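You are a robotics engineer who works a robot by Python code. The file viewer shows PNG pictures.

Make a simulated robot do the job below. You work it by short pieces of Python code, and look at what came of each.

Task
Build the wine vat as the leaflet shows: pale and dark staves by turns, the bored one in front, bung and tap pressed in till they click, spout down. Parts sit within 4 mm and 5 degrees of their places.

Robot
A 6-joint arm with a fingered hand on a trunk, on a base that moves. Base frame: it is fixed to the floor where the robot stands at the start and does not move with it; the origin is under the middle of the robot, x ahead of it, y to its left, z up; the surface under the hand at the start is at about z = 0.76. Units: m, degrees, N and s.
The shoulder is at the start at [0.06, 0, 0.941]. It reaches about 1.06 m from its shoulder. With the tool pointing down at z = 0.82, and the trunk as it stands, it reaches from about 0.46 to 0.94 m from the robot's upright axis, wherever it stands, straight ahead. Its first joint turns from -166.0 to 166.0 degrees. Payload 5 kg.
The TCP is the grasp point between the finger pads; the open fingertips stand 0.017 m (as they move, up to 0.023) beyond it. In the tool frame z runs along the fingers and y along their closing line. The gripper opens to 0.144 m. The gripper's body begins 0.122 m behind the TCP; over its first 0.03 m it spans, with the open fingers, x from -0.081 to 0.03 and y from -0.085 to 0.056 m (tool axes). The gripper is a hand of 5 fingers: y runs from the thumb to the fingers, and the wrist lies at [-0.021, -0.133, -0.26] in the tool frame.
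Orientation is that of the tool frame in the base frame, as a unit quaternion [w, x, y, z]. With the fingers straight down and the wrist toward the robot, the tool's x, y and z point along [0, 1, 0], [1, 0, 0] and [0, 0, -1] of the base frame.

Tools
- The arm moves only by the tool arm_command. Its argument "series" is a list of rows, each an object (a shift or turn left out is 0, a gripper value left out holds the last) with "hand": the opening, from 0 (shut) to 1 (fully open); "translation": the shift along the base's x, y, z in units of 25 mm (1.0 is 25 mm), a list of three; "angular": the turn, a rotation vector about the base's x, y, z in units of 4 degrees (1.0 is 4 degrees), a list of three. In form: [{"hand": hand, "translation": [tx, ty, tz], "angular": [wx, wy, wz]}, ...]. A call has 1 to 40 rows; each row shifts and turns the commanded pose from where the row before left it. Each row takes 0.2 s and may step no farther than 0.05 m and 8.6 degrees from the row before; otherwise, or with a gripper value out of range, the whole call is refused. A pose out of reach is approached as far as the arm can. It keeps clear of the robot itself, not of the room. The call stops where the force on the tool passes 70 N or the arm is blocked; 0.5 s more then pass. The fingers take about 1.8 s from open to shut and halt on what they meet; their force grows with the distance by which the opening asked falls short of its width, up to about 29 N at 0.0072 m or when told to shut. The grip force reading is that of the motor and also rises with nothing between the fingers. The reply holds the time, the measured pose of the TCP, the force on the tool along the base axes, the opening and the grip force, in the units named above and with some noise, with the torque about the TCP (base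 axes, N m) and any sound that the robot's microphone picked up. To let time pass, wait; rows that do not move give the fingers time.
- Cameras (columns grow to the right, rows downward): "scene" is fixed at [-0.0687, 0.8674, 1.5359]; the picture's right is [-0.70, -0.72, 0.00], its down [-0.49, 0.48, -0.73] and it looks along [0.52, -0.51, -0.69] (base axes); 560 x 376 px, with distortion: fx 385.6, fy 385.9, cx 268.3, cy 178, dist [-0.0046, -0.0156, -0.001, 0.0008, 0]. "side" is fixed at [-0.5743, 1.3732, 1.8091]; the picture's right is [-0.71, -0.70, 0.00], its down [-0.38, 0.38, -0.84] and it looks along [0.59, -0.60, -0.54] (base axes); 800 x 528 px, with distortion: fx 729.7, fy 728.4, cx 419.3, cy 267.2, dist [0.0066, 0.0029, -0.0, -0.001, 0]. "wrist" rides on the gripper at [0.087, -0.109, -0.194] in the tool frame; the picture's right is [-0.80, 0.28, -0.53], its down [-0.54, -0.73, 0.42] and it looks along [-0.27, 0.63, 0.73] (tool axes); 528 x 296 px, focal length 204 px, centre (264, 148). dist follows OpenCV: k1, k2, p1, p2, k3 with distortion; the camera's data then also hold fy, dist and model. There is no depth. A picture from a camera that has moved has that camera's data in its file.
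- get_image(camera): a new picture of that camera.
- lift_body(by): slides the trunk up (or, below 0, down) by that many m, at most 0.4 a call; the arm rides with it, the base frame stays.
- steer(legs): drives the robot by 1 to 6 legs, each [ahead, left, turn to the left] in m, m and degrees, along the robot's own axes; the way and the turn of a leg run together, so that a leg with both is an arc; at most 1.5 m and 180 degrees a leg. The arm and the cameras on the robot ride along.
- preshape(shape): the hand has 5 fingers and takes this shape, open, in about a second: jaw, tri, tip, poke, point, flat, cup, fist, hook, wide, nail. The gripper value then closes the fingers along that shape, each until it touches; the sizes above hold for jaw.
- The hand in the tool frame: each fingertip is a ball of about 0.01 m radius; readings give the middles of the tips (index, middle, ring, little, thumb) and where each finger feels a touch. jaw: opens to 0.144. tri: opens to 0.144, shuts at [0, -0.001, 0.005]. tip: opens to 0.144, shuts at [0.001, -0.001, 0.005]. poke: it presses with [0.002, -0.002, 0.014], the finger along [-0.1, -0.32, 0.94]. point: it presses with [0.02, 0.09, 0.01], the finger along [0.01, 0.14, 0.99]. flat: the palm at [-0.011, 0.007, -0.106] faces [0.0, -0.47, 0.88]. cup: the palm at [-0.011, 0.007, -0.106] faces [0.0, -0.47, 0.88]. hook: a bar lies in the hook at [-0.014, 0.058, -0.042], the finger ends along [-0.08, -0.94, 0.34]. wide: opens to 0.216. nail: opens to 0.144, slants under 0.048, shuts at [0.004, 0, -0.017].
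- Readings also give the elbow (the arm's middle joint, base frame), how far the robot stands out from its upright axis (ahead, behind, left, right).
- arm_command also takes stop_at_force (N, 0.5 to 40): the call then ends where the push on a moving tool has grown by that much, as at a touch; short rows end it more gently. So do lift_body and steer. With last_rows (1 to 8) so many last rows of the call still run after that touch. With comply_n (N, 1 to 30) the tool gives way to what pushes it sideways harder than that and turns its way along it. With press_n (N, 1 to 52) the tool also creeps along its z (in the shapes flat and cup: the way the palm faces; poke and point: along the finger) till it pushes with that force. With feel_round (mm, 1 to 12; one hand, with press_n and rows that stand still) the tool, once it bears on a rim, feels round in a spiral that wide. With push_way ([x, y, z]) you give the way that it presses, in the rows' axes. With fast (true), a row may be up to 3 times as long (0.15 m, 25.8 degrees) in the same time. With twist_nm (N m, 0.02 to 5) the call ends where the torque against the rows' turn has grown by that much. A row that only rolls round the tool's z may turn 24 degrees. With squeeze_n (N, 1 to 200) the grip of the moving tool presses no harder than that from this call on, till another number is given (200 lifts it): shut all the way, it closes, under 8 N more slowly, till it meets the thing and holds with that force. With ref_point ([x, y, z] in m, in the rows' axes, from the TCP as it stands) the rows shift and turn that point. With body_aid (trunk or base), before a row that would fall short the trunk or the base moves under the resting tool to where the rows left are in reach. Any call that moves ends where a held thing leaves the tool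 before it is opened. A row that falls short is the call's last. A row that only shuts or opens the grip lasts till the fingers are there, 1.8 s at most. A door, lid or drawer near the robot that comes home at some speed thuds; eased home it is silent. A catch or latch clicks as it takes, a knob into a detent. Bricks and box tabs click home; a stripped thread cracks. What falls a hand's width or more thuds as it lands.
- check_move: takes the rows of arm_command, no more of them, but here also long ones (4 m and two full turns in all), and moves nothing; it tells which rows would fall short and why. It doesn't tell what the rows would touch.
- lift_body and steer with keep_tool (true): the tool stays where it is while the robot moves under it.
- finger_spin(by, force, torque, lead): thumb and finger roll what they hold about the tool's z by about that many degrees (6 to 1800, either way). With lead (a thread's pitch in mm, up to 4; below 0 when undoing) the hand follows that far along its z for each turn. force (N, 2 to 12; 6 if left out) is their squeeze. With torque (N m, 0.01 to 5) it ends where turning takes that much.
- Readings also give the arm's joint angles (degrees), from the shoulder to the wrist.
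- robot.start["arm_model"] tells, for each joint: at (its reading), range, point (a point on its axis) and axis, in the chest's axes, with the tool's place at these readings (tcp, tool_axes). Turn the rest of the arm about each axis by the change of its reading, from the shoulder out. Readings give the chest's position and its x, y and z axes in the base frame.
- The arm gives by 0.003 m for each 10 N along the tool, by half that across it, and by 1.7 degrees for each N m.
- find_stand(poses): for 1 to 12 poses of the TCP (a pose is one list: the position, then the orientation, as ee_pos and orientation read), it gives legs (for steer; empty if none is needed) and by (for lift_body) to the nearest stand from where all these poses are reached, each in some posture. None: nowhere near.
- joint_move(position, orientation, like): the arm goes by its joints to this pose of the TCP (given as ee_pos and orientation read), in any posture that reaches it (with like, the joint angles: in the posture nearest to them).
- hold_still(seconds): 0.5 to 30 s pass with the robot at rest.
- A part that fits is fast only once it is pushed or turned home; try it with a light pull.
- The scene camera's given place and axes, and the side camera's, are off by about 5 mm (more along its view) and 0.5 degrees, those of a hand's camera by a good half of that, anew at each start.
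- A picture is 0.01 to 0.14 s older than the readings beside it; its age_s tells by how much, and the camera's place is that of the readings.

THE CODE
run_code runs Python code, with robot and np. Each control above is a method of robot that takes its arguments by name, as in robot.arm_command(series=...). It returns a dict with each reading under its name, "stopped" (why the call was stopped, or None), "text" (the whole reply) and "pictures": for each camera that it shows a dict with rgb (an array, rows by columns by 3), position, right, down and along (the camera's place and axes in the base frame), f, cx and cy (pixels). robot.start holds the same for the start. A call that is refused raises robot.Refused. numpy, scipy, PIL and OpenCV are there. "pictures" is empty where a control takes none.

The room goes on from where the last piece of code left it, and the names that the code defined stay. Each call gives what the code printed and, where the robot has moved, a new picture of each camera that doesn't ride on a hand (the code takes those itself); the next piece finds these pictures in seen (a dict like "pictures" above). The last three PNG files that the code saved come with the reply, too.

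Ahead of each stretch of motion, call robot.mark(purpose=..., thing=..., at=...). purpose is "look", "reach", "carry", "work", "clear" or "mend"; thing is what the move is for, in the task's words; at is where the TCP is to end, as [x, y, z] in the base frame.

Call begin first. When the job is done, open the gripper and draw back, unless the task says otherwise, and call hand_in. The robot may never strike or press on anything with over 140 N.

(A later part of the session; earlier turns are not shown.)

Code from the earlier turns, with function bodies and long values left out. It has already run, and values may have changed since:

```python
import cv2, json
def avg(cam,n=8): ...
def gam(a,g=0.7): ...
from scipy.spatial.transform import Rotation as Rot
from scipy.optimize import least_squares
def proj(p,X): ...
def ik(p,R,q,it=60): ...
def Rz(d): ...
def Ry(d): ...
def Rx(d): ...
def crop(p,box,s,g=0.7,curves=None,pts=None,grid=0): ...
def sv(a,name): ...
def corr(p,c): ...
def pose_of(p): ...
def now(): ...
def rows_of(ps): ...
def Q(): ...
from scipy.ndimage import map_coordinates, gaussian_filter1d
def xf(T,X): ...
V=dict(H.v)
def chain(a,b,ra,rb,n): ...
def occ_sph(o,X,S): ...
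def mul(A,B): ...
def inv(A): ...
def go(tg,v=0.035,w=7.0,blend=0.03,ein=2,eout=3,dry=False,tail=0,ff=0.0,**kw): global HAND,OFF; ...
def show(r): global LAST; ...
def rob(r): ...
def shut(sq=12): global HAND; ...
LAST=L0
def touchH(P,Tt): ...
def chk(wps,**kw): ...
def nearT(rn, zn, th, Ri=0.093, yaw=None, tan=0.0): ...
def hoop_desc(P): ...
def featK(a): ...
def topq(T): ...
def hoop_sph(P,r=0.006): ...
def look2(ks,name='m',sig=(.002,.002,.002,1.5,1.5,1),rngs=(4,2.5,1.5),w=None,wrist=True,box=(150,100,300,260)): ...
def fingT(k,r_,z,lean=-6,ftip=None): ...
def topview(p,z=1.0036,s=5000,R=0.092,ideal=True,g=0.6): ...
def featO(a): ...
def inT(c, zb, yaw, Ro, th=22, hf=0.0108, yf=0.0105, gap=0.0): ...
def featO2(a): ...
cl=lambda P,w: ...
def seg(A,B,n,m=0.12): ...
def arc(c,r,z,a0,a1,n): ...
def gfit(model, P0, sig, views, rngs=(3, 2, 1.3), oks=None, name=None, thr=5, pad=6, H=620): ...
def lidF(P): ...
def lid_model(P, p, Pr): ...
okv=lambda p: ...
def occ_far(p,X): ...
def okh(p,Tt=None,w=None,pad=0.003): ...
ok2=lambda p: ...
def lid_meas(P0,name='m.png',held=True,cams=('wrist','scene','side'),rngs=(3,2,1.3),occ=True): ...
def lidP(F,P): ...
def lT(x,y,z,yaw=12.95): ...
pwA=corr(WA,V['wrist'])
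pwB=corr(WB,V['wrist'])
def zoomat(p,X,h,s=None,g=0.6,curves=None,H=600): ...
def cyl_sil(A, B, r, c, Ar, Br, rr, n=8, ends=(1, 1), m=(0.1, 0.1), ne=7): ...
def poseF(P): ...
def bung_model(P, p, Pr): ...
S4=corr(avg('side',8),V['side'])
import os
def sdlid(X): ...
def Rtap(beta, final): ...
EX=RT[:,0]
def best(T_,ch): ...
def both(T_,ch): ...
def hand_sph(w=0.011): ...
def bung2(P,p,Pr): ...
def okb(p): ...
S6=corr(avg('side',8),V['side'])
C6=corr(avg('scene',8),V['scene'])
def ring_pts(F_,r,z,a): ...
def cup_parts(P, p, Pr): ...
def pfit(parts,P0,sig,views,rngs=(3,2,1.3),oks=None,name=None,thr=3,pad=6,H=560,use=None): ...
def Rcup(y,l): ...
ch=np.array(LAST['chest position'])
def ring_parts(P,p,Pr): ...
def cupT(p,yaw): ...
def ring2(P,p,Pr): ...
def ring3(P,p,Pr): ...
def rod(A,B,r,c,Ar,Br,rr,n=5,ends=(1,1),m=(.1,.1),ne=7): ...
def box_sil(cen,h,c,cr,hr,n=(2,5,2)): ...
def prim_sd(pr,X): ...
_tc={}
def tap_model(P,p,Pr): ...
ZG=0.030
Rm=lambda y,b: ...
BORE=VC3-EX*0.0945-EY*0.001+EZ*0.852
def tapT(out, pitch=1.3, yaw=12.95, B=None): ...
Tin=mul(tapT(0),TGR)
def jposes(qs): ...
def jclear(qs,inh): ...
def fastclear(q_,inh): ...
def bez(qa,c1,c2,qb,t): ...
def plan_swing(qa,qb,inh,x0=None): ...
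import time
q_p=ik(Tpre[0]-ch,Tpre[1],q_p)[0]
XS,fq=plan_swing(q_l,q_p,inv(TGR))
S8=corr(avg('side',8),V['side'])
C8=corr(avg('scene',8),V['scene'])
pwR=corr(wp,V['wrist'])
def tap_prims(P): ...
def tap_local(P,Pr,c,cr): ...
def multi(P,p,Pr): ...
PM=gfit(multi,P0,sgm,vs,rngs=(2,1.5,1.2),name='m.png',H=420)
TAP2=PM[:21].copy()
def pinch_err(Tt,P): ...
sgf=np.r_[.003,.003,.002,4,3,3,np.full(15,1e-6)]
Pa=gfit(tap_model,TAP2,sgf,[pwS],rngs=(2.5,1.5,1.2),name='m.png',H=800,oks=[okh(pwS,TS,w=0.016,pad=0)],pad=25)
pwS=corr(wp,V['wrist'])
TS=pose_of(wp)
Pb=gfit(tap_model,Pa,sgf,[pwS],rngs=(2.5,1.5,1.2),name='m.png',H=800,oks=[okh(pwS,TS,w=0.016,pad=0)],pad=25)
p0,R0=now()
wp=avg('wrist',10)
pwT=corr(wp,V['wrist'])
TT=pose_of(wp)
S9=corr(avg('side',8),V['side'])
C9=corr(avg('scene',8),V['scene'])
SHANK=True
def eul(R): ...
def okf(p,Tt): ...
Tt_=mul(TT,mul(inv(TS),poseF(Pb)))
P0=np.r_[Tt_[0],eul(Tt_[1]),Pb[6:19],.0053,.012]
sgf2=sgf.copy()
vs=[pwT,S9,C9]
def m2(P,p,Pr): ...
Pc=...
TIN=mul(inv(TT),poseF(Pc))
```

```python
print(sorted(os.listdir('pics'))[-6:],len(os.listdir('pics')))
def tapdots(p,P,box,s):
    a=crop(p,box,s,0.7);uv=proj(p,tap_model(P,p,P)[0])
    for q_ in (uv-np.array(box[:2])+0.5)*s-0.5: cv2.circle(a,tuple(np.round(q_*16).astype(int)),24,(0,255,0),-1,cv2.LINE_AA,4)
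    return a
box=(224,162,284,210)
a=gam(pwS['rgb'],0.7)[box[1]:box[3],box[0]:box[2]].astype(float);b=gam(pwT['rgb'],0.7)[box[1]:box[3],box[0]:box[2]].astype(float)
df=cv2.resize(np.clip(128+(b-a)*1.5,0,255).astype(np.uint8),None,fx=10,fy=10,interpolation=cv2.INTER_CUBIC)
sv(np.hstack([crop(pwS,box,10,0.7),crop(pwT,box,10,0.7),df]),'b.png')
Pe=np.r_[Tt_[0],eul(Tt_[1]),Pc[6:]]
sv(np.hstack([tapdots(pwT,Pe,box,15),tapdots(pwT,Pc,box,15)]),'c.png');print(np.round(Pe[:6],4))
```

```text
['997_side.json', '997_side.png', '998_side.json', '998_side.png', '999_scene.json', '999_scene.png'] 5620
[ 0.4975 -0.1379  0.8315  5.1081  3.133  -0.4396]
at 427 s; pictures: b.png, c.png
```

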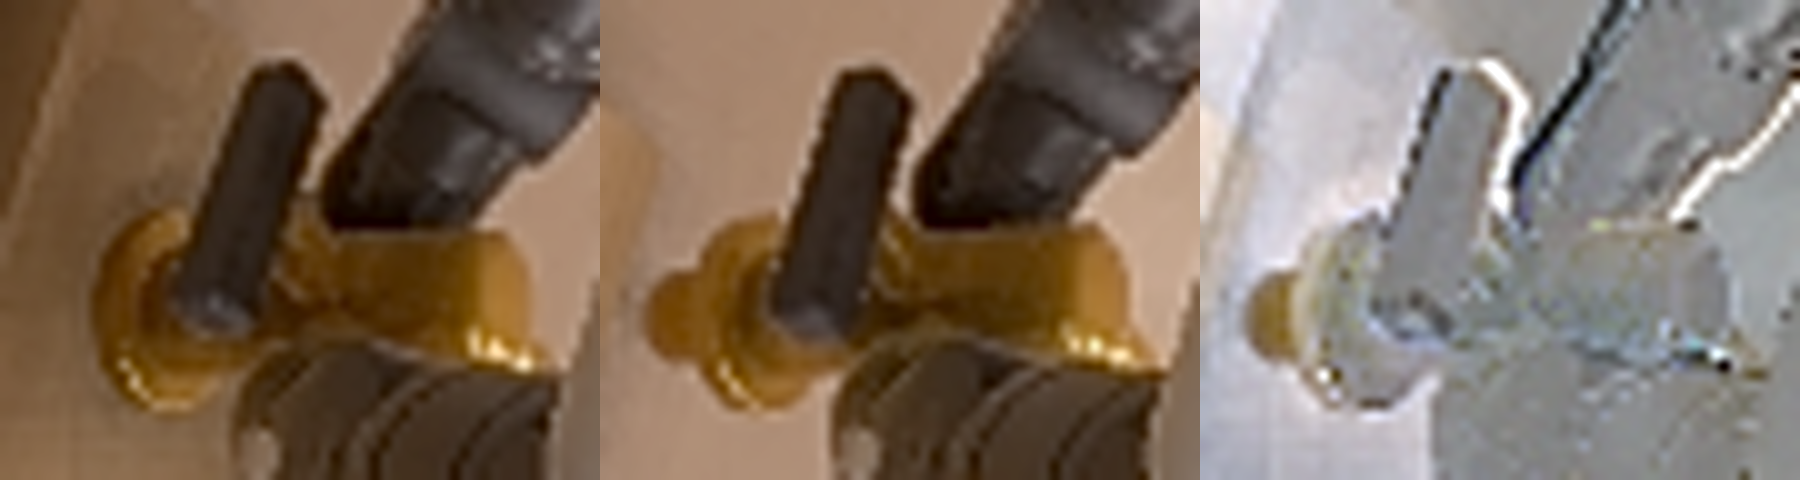

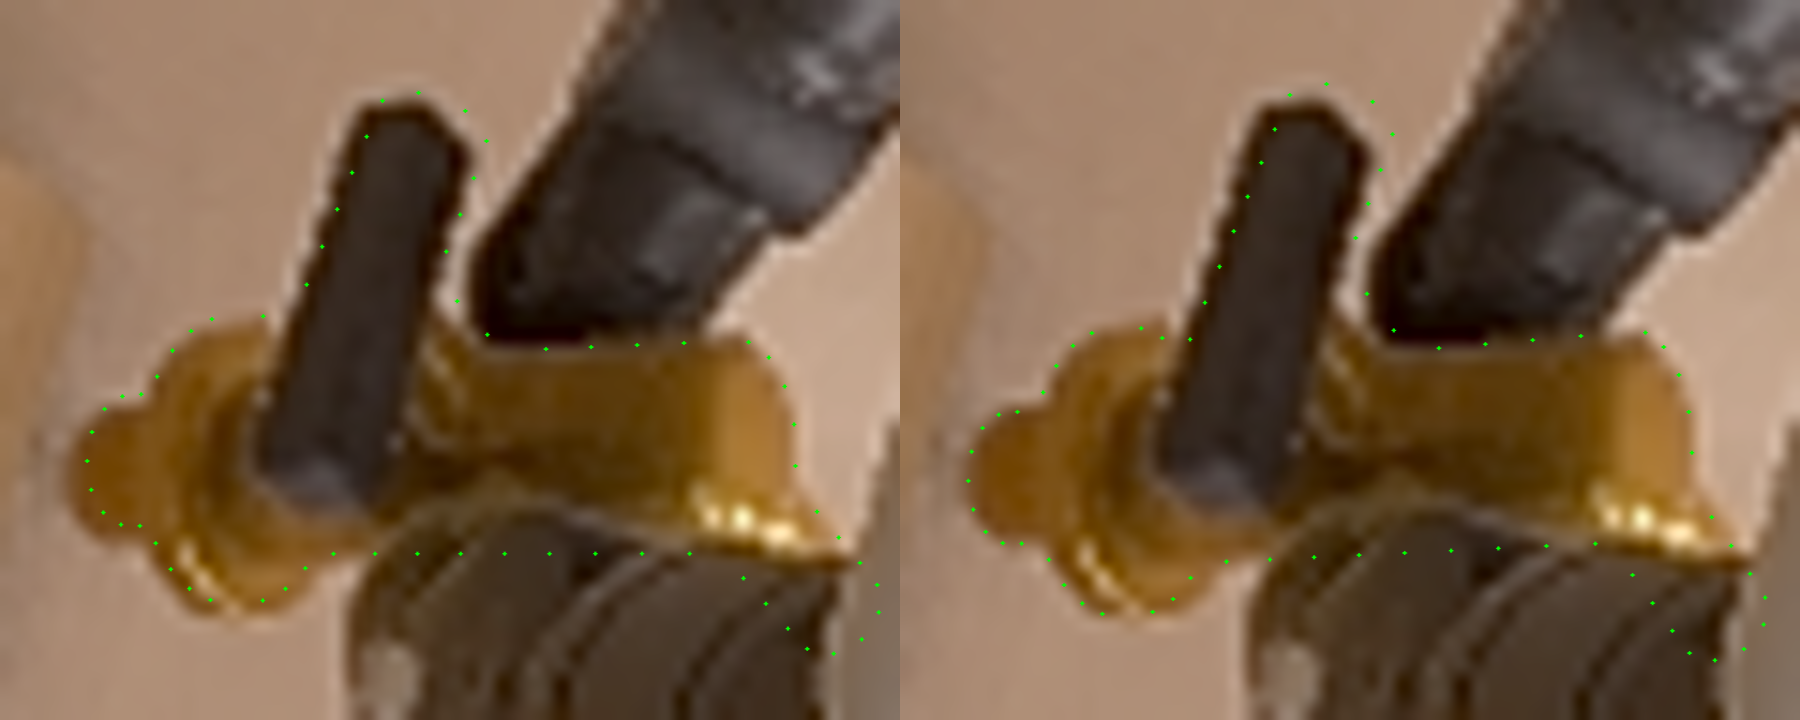

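```python
def tap_prims(P):
    return [('c',[0,0,0],[0,0,P[7]],P[6]),('c',[0,0,P[7]],[0,0,P[9]],P[8]),('c',[0,0,P[11]],[-P[12],0,P[11]],P[10]),('c',[0,0,P[14]],[P[15],0,P[14]],P[13]),('b',[P[15],0,P[14]],[P[17],P[16],P[18]]),('c',[0,0,-P[20]],[0,0,0],P[19])]
def tap_local(P,Pr,c,cr):
    out=[]
    for k,(a,b) in enumerate(zip(tap_prims(P),tap_prims(Pr))):
        if k==5 and not SHANK: continue
        if a[0]=='b': S=box_sil(a[1],a[2],cr,b[1],b[2],n=(2,10,2))
        else: S=rod(a[1],a[2],a[3],c,b[1],b[2],b[3],n=[0,10,6,0,0,6][k],ends=[(1,1),(0,1),(0,1),(0,0),0,(1,0)][k],ne=[12,8,5,5,0,7][k])
        if not S: continue
        X=np.vstack([s[0] for s in S]);out.append((X,np.vstack([s[1] for s in S]),np.full(len(X),k)))
    return [np.concatenate([o[j] for o in out]) for j in range(3)]
def tap_pts(P,p,Pr):
    # points, tangents, part index
    X,X2=tap_model(P,p,Pr);cr=xf(inv(poseF(Pr)),p['position'][None])[0];k=tap_local(Pr,Pr,cr,cr)[2][_tc[(id(p),Pr.tobytes(),SHANK)]];return X,X2,k
def smatch(p,P,rng,thr=4):
    X,X2,k=tap_pts(P,p,P);uv=proj(p,X);t=proj(p,X2)-uv;t/=np.linalg.norm(t,axis=1)[:,None]+1e-12;n=np.stack([-t[:,1],t[:,0]],1)
    F_=poseF(P);L=xf(inv(F_),X);prs=tap_prims(P);cen=np.array([prs[j][1] if prs[j][0]=='b' else (np.array(prs[j][1])+prs[j][2])/2 for j in k]);n*=np.sign(((uv-proj(p,xf(F_,cen)))*n).sum(1))[:,None]
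    im=p['rgb'].astype(float);s=np.arange(-rng-2,rng+2.01,0.25);pr=0
    for a in (-.6,0,.6):
        q_=uv[:,None]+n[:,None]*s[None,:,None]+t[:,None]*a;pr=pr+np.stack([map_coordinates(im[...,c],[q_[...,1],q_[...,0]],order=1,mode='nearest') for c in range(3)],-1)/3
    f=np.where((k==4)[:,None],pr[...,0],pr[...,2]-0.35*pr[...,0])   # handle: dark in red; brass: low in blue
    g=gaussian_filter1d(f,2,axis=1,order=1)*4;ok=np.abs(s)<=rng;pk=np.zeros_like(g,bool);pk[:,1:-1]=(g[:,1:-1]>g[:,:-2])&(g[:,1:-1]>=g[:,2:])
    sc=np.where(pk&ok,g*np.exp(-0.5*(s/rng)**2),0);i=np.clip(sc.argmax(1),1,len(s)-2);j=np.arange(len(uv));a,b,c=g[j,i-1],g[j,i],g[j,i+1]
    return uv+n*(s[i]+0.125*(a-c)/(a-2*b+c-1e-9))[:,None],n,(sc.max(1)>0)&(b>thr),X
def sfit(mp,P0,sig,views,shank,rngs=(2.5,1.5,1.2),oks=None,name=None,H=600,pad=6,extra=None):
    global SHANK
    P0=np.array(P0,float);P=P0.copy();sig=np.array(sig,float)
    def mdl(P,i,Pr):
        global SHANK
        SHANK=shank[i];return tap_model(mp(P,i),views[i],mp(Pr,i))[0]
    for rng in rngs:
        Pr=P.copy();O=[]
        for i,p in enumerate(views):
            SHANK=shank[i];uv,n,g,X=smatch(p,mp(P,i),rng)
            if oks and oks[i]: g&=oks[i](X)
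            O.append((np.where(g)[0],uv[g],n[g]))
        res=lambda P:[((proj(p,mdl(P,i,Pr)[ix])-uv)*n).sum(1) for i,(p,(ix,uv,n)) in enumerate(zip(views,O))]
        s=least_squares(lambda P:np.concatenate([rob(x/0.35) for x in res(P)]+[(P-P0)/sig]+([extra(P)] if extra else [])),P,x_scale=sig,max_nfev=15);P=s.x
    sd=np.sqrt(np.diag(np.linalg.pinv((s.jac*sig).T@(s.jac*sig))))*sig
    print([(len(x),round(float(np.sqrt(np.mean(x**2))),2)) for x in res(P) if len(x)])
    if name:
        ims=[]
        for i,(p,o) in enumerate(zip(views,O)):
            uv=proj(p,mdl(P,i,P));H_,W_=p['rgb'].shape[:2];b=(max(0,int(uv[:,0].min())-pad),max(0,int(uv[:,1].min())-pad),min(W_,int(uv[:,0].max())+pad),min(H_,int(uv[:,1].max())+pad))
            s_=min((H-10)/(b[3]-b[1]),1850/min(len(views),4)/(b[2]-b[0]));a=crop(p,b,s_,0.6,None,o[1])
            for q_ in (uv-np.array(b[:2])+0.5)*s_-0.5: cv2.circle(a,tuple(np.round(q_*16).astype(int)),16,(0,255,0),-1,cv2.LINE_AA,4)
            ims.append(np.pad(a,((0,H-a.shape[0]),(0,0),(0,0))))
        rows_=[np.hstack(ims[i:i+4]) for i in range(0,len(ims),4)];w_=max(a.shape[1] for a in rows_);sv(np.vstack([np.pad(a,((0,0),(0,w_-a.shape[1]),(0,0))) for a in rows_]),name)
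    return P,sd
_tc.clear()
vs=[pwA,pwB,S4,pwR,S8,C8,pwS,pwT,S9,C9];gi=[0,0,0,1,1,1,2,3,3,3]
def mp(P,i):
    o=np.r_[P[15+6*gi[i]:21+6*gi[i]],P[:15]];o[:3]+=P[39+3*i:42+3*i];return o
sh=TAP2[6:].copy();sh[[10,11,12,13,14]]=[.015,.0035,.003,.0054,.0114];sh[7]=0.0035
P0=np.r_[sh,PM[:6],TAP2[:6],[.4985,-.1384,.7808,4,0,0],[.4973,-.1370,.8305,6,0,2],np.zeros(30)]
sg_=np.r_[.001,.001,.001,.002,.001,.002,.002,1e-6,.002,.002,.002,.001,.001,.001,.002, .002,.002,1e-5,3,.3,.3, .002,.002,1e-5,3,.3,.3, .002,.002,.001,3,1.5,1.5, .002,.002,.002,6,4,4,np.full(30,.0007)]
t0=time.time()
PM2,sd=sfit(mp,P0,sg_,vs,[g==3 for g in gi],oks=[None]*6+[okf(pwS,TS)]+[okf(p,TT) for p in vs[7:]],name='m.png',H=400,rngs=(2.5,1.5))
print(np.round(PM2[:15],4));print(np.round(PM2[15:39].reshape(4,6),4));print(np.round(sd[15:39].reshape(4,6),4),time.time()-t0)
```

```text
[(67, 0.46), (70, 0.33), (75, 0.21), (57, 0.22), (68, 0.21), (73, 0.27), (46, 0.37), (54, 0.4), (50, 0.33), (53, 0.45)]
[0.0117 0.0022 0.0075 0.0483 0.0044 0.0433 0.0231 0.0035 0.0281 0.0225 0.0154 0.0041 0.0029 0.0055 0.0114]
[[ 0.4974 -0.1366  0.7794 12.8083 -0.1326  0.0439]
 [ 0.4979 -0.1368  0.7793  3.119  -0.142   0.0672]
 [ 0.4989 -0.1377  0.7816  4.6237  0.8467  1.1856]
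 [ 0.4974 -0.1366  0.8308  8.275   0.5419  2.6686]]
[[0.0004 0.0005 0.     0.2814 0.2019 0.2302]
 [0.0005 0.0005 0.     0.5633 0.2404 0.243 ]
 [0.0009 0.0008 0.0007 0.9056 0.4915 0.6365]
 [0.0005 0.0006 0.0006 0.8099 0.3607 0.3624]] 60.31343626976013
at 427 s; pictures: m.png
```

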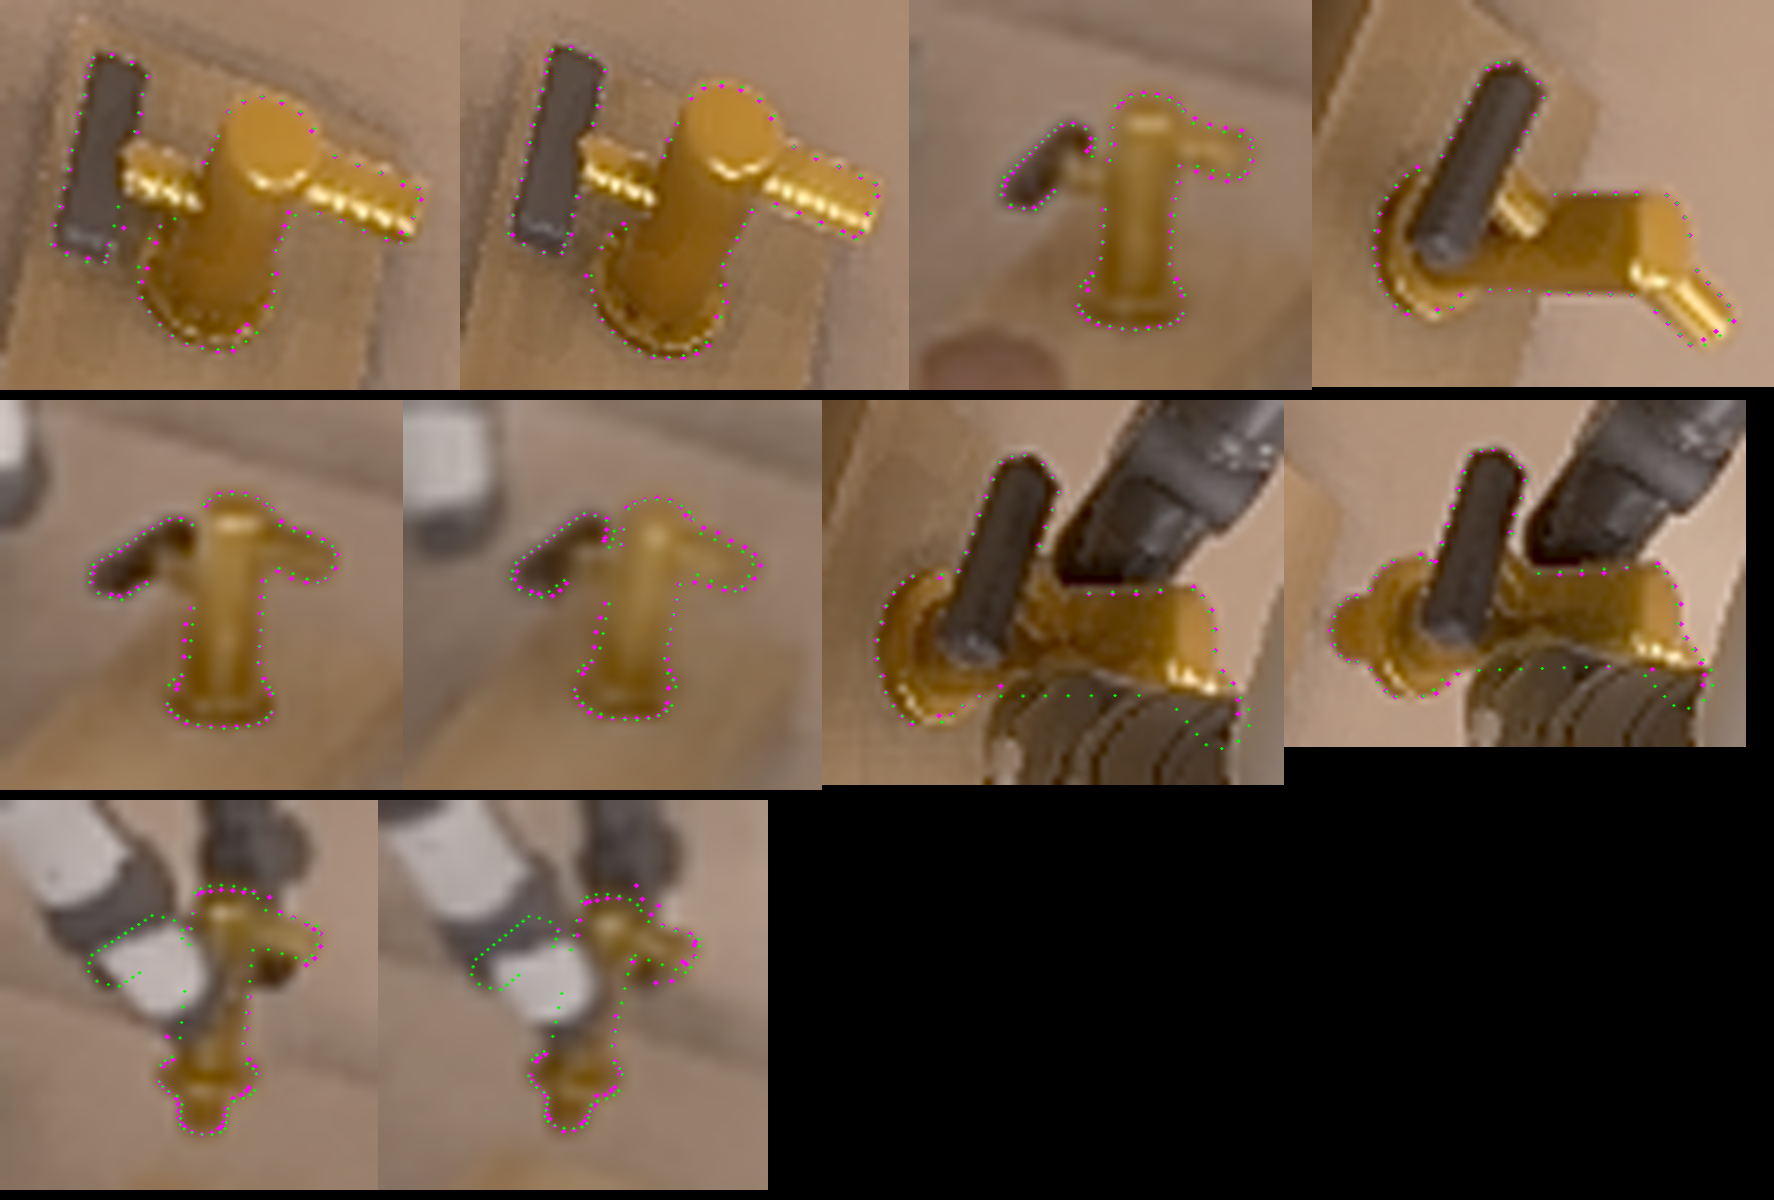

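```python
TAPH=mp(PM2,7);TIN=mul(inv(TT),poseF(TAPH));print(xf(TIN,np.array([[0,0,ZG],[0,0,-TAPH[20]]])))
TPTS=np.array([[0,0,-.012],[0,0,0],[0,0,.05],[-.025,0,.045],[.026,.016,.029],[.026,-.016,.029]])
r=robot.check_move(series=[{'hand':0.0}]);
p0,R0=now();q_l=ik(p0-ch,R0,Q())[0]
Tpre=mul(tapT(0.04),inv(TIN));q_p=ik(Tpre[0]-ch,Tpre[1],q_p)[0];print(np.round(q_l),np.round(q_p),Tpre[0])
XS,fq=plan_swing(q_l,q_p,TIN,XS)
def swing_ps(fq,v=0.035,w=7.5,ein=1,eout=4):
    tt=np.linspace(0,1,400);P=jposes(fq(tt));Qs=fq(tt)
    ds=[max(np.linalg.norm(b[0]-a[0])/v,np.degrees(np.linalg.norm(Rot.from_matrix(b[1]@a[1].T).as_rotvec()))/w,np.abs(qb-qa).max()/10) for a,b,qa,qb in zip(P[:-1],P[1:],Qs[:-1],Qs[1:])]
    S=np.concatenate([[0],np.cumsum(ds)]);N=1
    while True:
        sp_=np.array([min(1,(i+1)/(ein+1),(N-i)/(eout+1)) for i in range(N)])
        if sp_.sum()>=S[-1]: break
        N+=1
    t=np.interp(np.r_[0,np.cumsum(sp_)/sp_.sum()*S[-1]],S,tt);return fq(t)
QS=swing_ps(fq);print(len(QS));jclear(QS,TIN)
rows=rows_of(jposes(QS));print(robot.check_move(series=rows[:40])['text'][:300]);print(np.round(QS[::4]))
```

```text
[[ 0.0017  0.0002  0.0035]
 [ 0.0217 -0.0017  0.0397]]
[ -0.  31. 103. -68.  92.  69.] [ -96.   31.  129.  -76.   90. -148.] [0.2741 0.3089 0.8539]
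48
wallR:66/holder:39 wallR:73/holder:48 wallR:88/holder:65 wallR:106/holder:82 wallR:122/holder:99 holder:139/holder:116 holder:152/holder:132 lid:145/holder:149 lid:133/holder:167 lid:129/table:185 lid:132/table:196 lid:131/table:206 lid:138/lid:203 lid:139/lid:192 lid:121/lid:182 lid:106/p2:175 lid:96/p2:169 lid:85/p1:164 lid:79/p1:162 lid:79/p1:162 lid:75/lid:163 lid:74/lid:158 lid:78/lid:150 lid:83/p1:144 lid:81/lid:138 lid:80/lid:132 lid:82/lid:127 lid:85/lid:122 lid:90/lid:118 lid:97/p1:113 lid:103/p0:109 lid:108/p0:105 p0:104/lid:102 p0:97/lid:98 p0:90/lid:95 lid:82/lid:94 lid:76/lid:85 lid:71/lid:75 lid:67/p1:66 p0:64/p1:56 p0:61/p0:47 lid:57/p0:40 lid:53/lid:32 lid:53/p0:28 p0:53/p0:26 cup:48/p0:25 cup:42/p0:25 cup:39/p0:25
[[0.498, -0.138, 0.865], [0.479, -0.119, 0.891], [0.454, -0.092, 0.922], [0.429, -0.061, 0.95], [0.406, -0.029, 0.974], [0.384, 0.004, 0.994], [0.364, 0.036, 1.012], [0.344, 0.067, 1.027], [0.325, 0.096, 1.039], [0.307, 0.122, 1.049], [0.29, 0.145, 1.055], [0.277, 0.165, 1.057], [0.266, 0.183, 1.055], [0.258, 0.2, 1.049], [0.254, 0.215, 1.039], [0.253, 0.229, 1.025], [0.255, 0.243, 1.008], [0.258, 0.256, 0.989], [0.263, 0.269, 0.968], [0.267, 0.281, 0.946], [0.27, 0.291, 0.922], [0.273, 0.3, 0.896], [0.274, 0.306, 0.871], [0.274, 0.309, 0.857]]
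every row is in reach
fingertips at the last pose, as now bent (base frame): [[0.271, 0.275, 0.913], [0.192, 0.302, 0.946], [0.176, 0.318, 0.933], [0.164, 0.328, 0.923], [0.277, 0.302, 0.927]]
[[  -0.   31.  103.  -68.   92.   69.]
 [  -4.   16.  113.  -63.   88.   46.]
 [ -12.    2.  121.  -57.   86.   20.]
 [ -22.   -8.  124.  -50.   87.   -5.]
 [ -34.  -14.  125.  -45.   90.  -27.]
 [ -46.  -15.  123.  -41.   93.  -49.]
 [ -57.  -12.  122.  -41.   96.  -68.]
 [ -68.   -6.  121.  -44.   98.  -87.]
 [ -77.    2.  121.  -49.   98. -104.]
 [ -84.   11.  123.  -56.   97. -119.]
 [ -90.   20.  125.  -64.   94. -133.]
 [ -95.   29.  128.  -73.   91. -145.]]
at 427 s; pictures: scene, side
```

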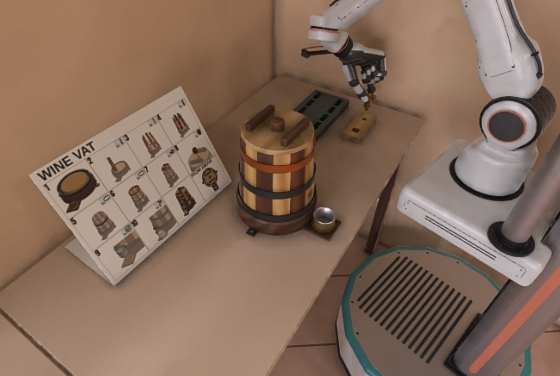

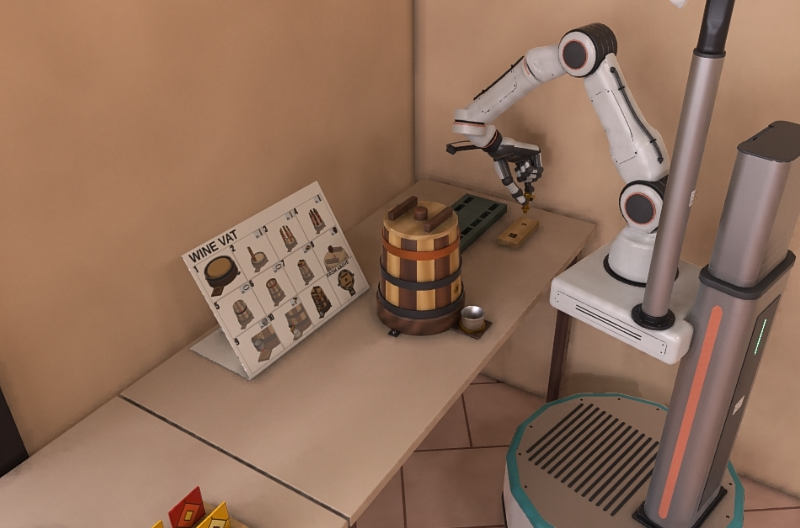

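```python
QS=swing_ps(fq,w=8.5,ein=1,eout=3);rows=rows_of(jposes(QS));print(len(rows),max(np.linalg.norm(a['angular'])*4 for a in rows),max(np.linalg.norm(a['translation'])*25 for a in rows))
ck=robot.check_move(series=rows[:40])['text'];print(ck[:100])
if ck.startswith('every row'):
    for i in range(0,len(rows),40):
        r=robot.arm_command(series=rows[i:i+40]);show(r)
        if r['stopped']: break
    wp=avg('wrist',10);pwU=corr(wp,V['wrist']);TU=pose_of(wp);print(TU[0],Tpre[0],np.degrees(Rot.from_matrix(TU[1]@Tpre[1].T).as_rotvec()))
    sv(cv2.resize(gam(pwU['rgb'],0.7),None,fx=3,fy=3,interpolation=cv2.INTER_CUBIC),'w.png')
    S10=corr(avg('side',8),V['side']);C10=corr(avg('scene',8),V['scene'])
    sv(np.hstack([zoomat(p,BORE-EX*0.035,0.06,H=600) for p in (pwU,S10,C10)]),'c.png');print(LAST['fingertips'])
```

```text
41 8.484666499557884 28.075080376367172
every row is in reach
fingertips at the last pose, as now bent (base frame): [[0.281, 0.292, 0.855],
t=436.3  ee_pos=[0.2747, 0.3061, 0.856] contact=[-0.4, -0.3, -1.0] ft_torq=[-0.02, 0.0, -0.02] gripper=0.0182 finger_=22.1 joint a=[-95.5, 30.6, 0.0, 129.4, -74.8, 89.7, -147.1]
   touch: [[0.0029, 0.0076, 0.0041], -, -, -, [0.0015, -0.0076, 0.0034]]
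t=436.9  ee_pos=[0.2745, 0.3067, 0.8538] contact=[-0.7, -0.8, -1.0] ft_torq=[0.0, 0.0, 0.0] gripper=0.0182 finger_=21.5 joint a=[-95.7, 31.1, 0.0, 129.7, -75.7, 89.6, -148.5]
   touch: [[0.0033, 0.0072, 0.0047], -, -, -, [0.0018, -0.0079, 0.0025]]
[0.2771 0.3086 0.8552] [0.2741 0.3089 0.8539] [-0.1904  0.0532  0.2643]
[[0.0025, 0.0153, 0.0042], [-0.0124, -0.0023, -0.0835], [-0.0357, -0.0063, -0.0939], [-0.0532, -0.0071, -0.1005], [0.0024, -0.017, 0.0021]]
at 437 s; pictures: scene, side, w.png, c.png
```

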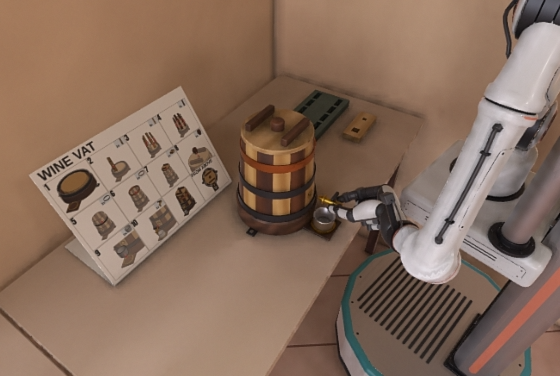

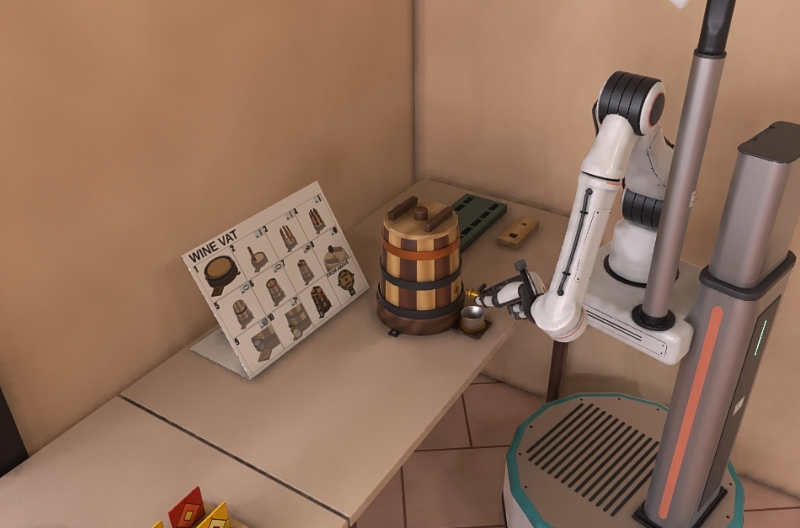

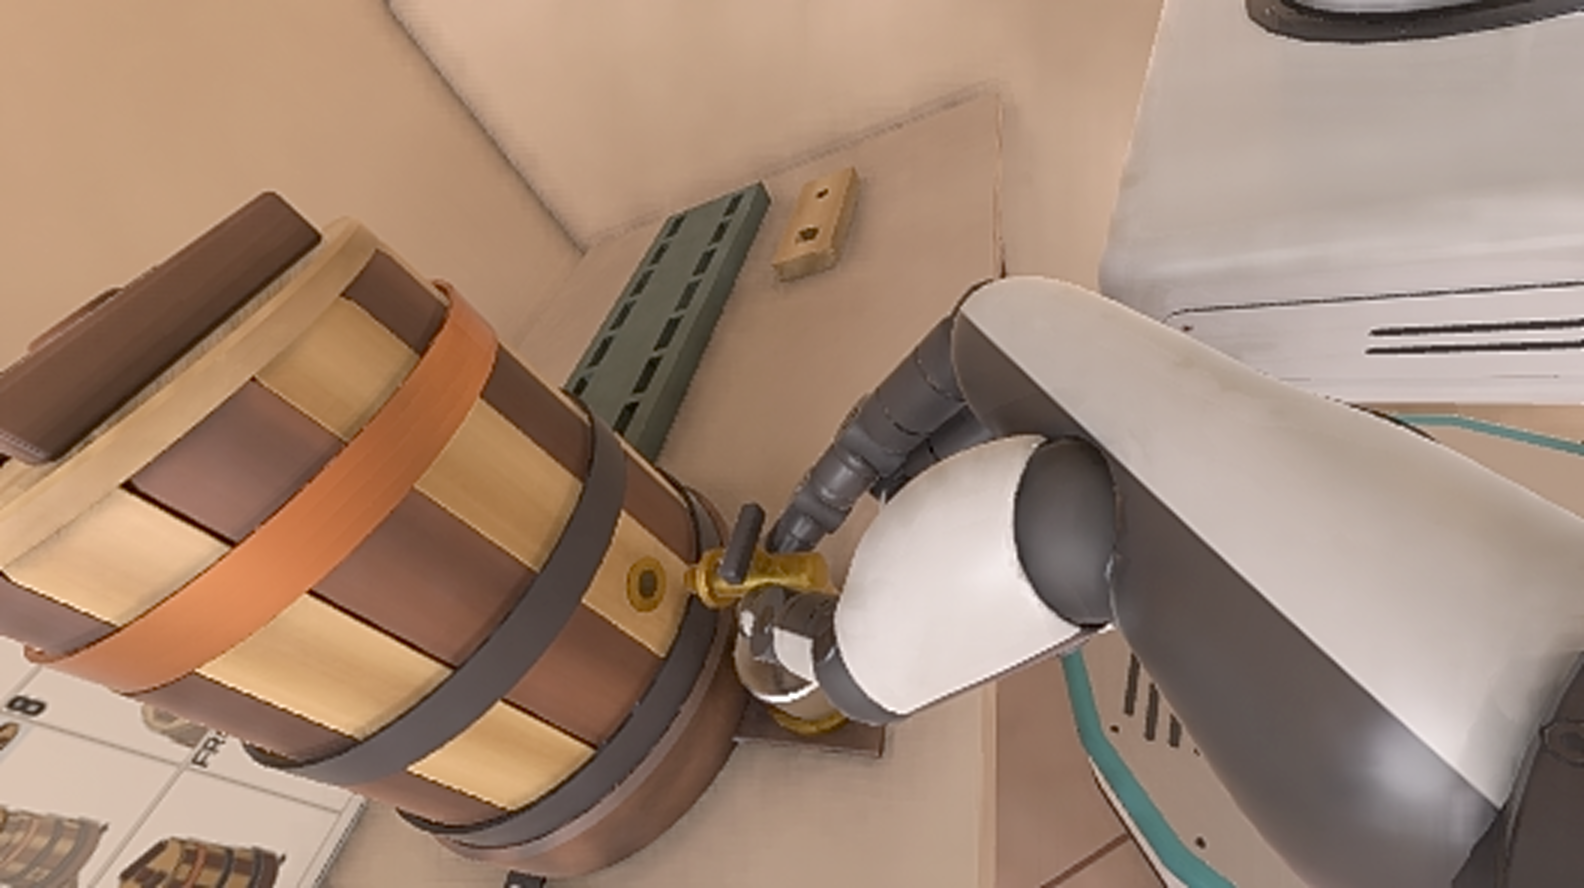

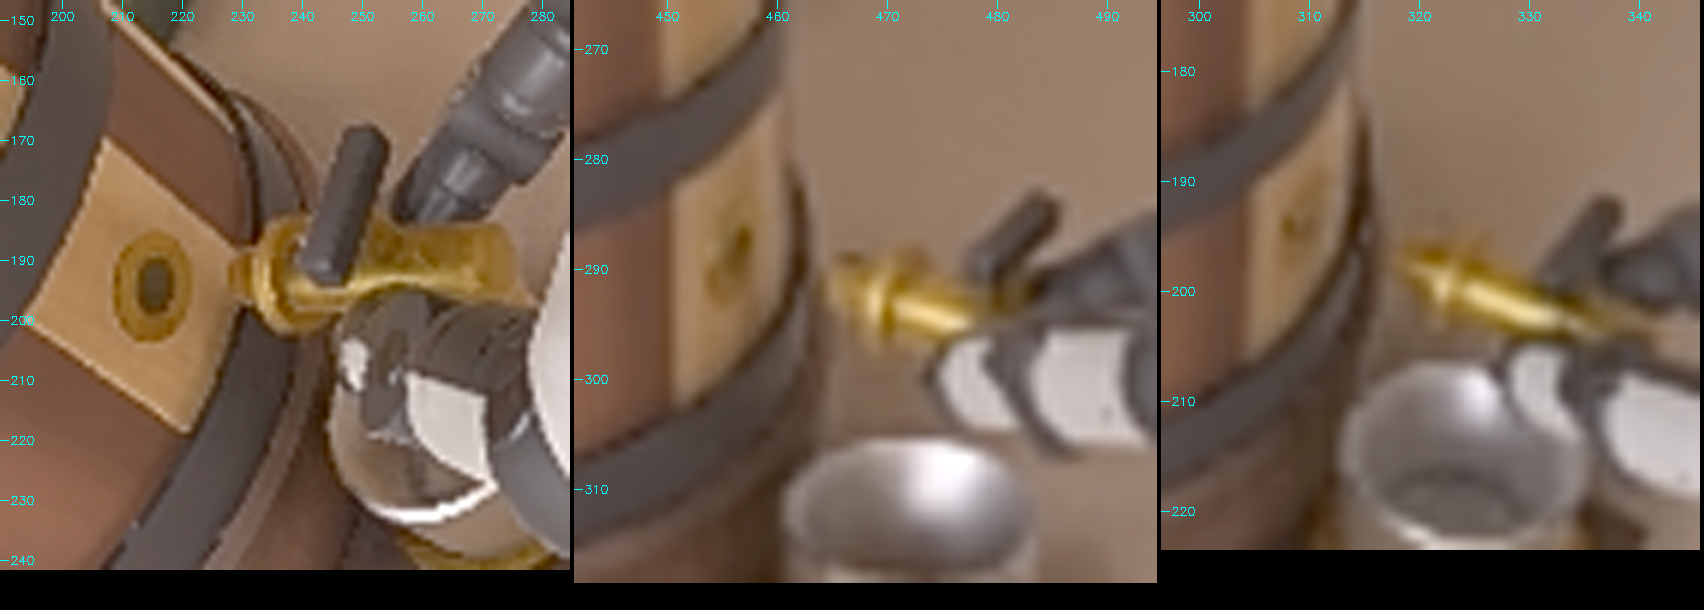

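```python
def tapP(x):
    # x: flange centre xyz, then yaw, pitch (tip down), roll about its axis
    R=Rz(x[3])@Ry(x[4])@Rx(x[5])@Ry(-90);return np.r_[x[:3],eul(R),TAPH[6:]]
def tapX(T_): return np.r_[T_[0],eul(T_[1]@Ry(90))]
def tap_meas(Tt,vs,name='m.png',rngs=(2,1.4,1.1),x0=None,occ=True):
    x0=tapX(mul(Tt,TIN)) if x0 is None else x0
    def mp_(P,i):
        x_=P[:6].copy()
        if i: x_[:3]+=P[3+3*i:6+3*i]
        return tapP(x_)
    P,sd=sfit(mp_,np.r_[x0,np.zeros(3*len(vs)-3)],np.r_[.002,.002,.002,3,3,4,np.full(3*len(vs)-3,.0015)],vs,[True]*len(vs),oks=[okf(p,Tt) if occ else None for p in vs],name=name,rngs=rngs,pad=8)
    print('tap',np.round(P[:6],4),'sd',np.round(sd[:6],4),'view offsets',np.round(P[6:]*1000,1));return P
import warnings;warnings.filterwarnings('ignore')
print(np.round(tapX(mul(TU,TIN)),4))
vsU=[pwU,S10,C10]
XU=tap_meas(TU,vsU)
XU1=tap_meas(TU,[pwU],name=None)
def bore_parts(P,p,Pr):
    F_=(np.array(P[:3]),Rz(P[3])@Ry(P[4]-90));a=np.linspace(0,2*np.pi,24,endpoint=False)
    return [(ring_pts(F_,P[5],0,a),'step'),(ring_pts(F_,P[6],0,a[::2]),'step')]
BO=pfit(bore_parts,np.r_[BORE,12.95,2.7,.012,.0062],[.004,.004,.004,1e-3,1e-3,.001,.001],[pwU,S8,C8,S6,C6],rngs=(2.5,1.5,1.1),use=[None,[0],[0],[0],[0]],name='b.png',thr=3)
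```

```text
[ 0.3101  0.316   0.8541 13.2102  1.3949 -0.1734]
[(44, 0.48), (42, 0.45), (51, 0.43)]
tap [ 0.3114  0.3139  0.854  10.4381  2.3679  1.0044] sd [0.0007 0.0004 0.0008 0.4363 0.3689 0.7486] view offsets [-1.9 -0.5 -1.4 -2.1  0.7 -1.9]
[(46, 0.4)]
tap [ 0.3103  0.3171  0.8553 14.8789  0.9636  3.5853] sd [0.0008 0.0004 0.0009 0.5889 0.4912 0.9109] view offsets []
[ 0.3433  0.3261  0.8556 12.95    2.7     0.012   0.0059] [(36, 0.4), (22, 0.46), (24, 0.26), (22, 0.46), (24, 0.26)]
at 437 s; pictures: m.png, b.png
```

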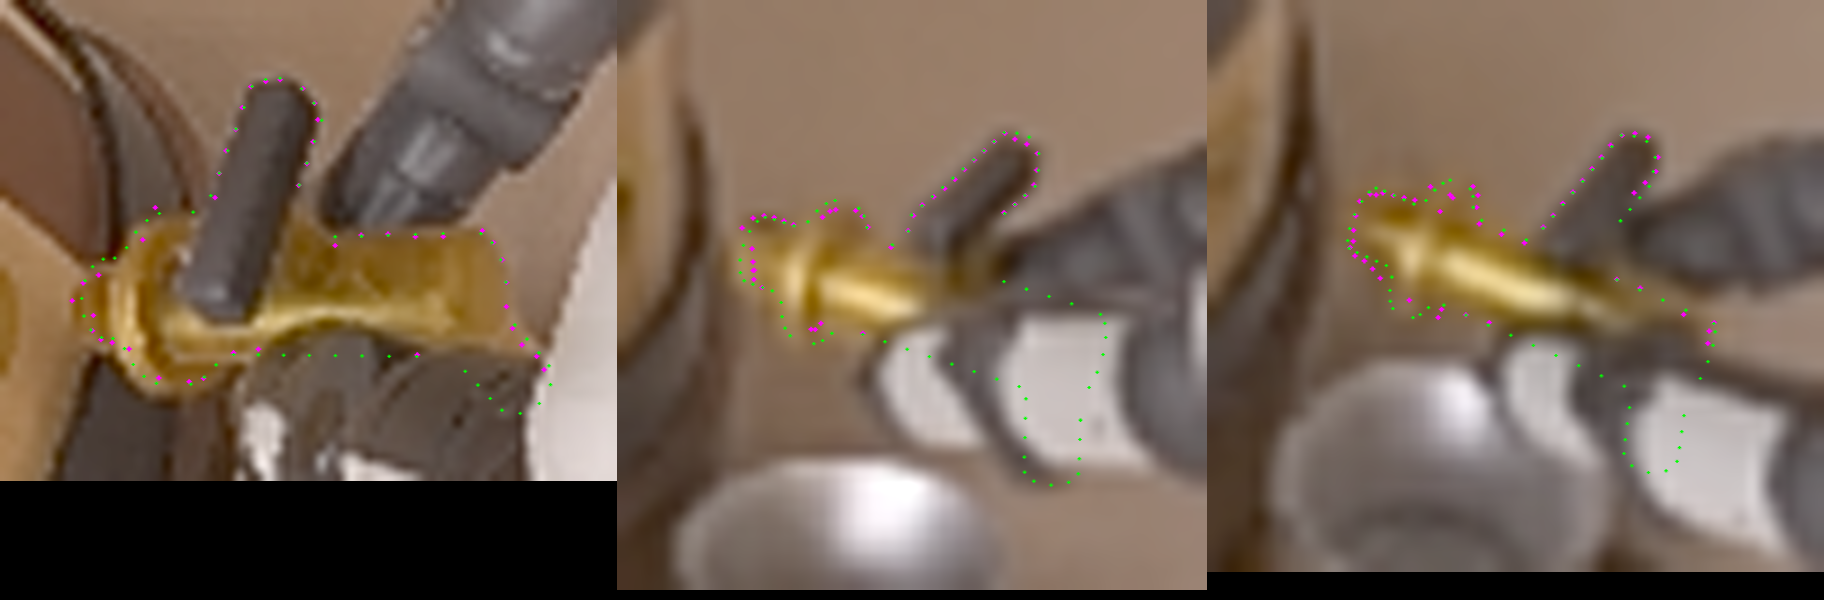

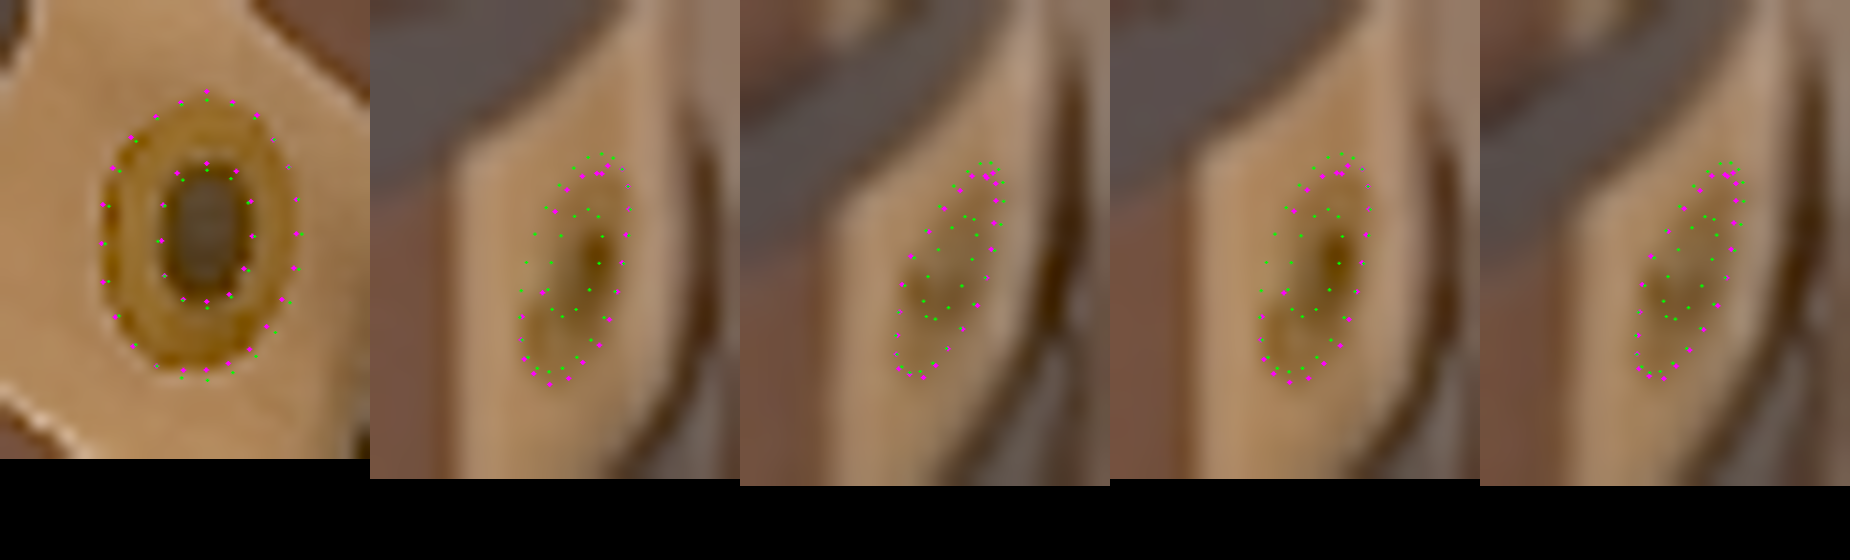

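```python
SHANK=True
box=(204,162,284,212)
Pp=tapP(tapX(mul(TU,TIN)))
sv(np.vstack([np.hstack([crop(pwT,box,11,0.7),crop(pwU,box,11,0.7)]),np.hstack([tapdots(pwT,TAPH,box,11),tapdots(pwU,Pp,box,11)])]),'b.png')
sv(np.hstack([tapdots(S10,Pp,(448,274,494,306),19),np.pad(tapdots(C10,Pp,(302,182,348,214),19),((0,0),(0,0),(0,0)))]),'c.png')
```

```text
at 437 s; pictures: b.png, c.png
```

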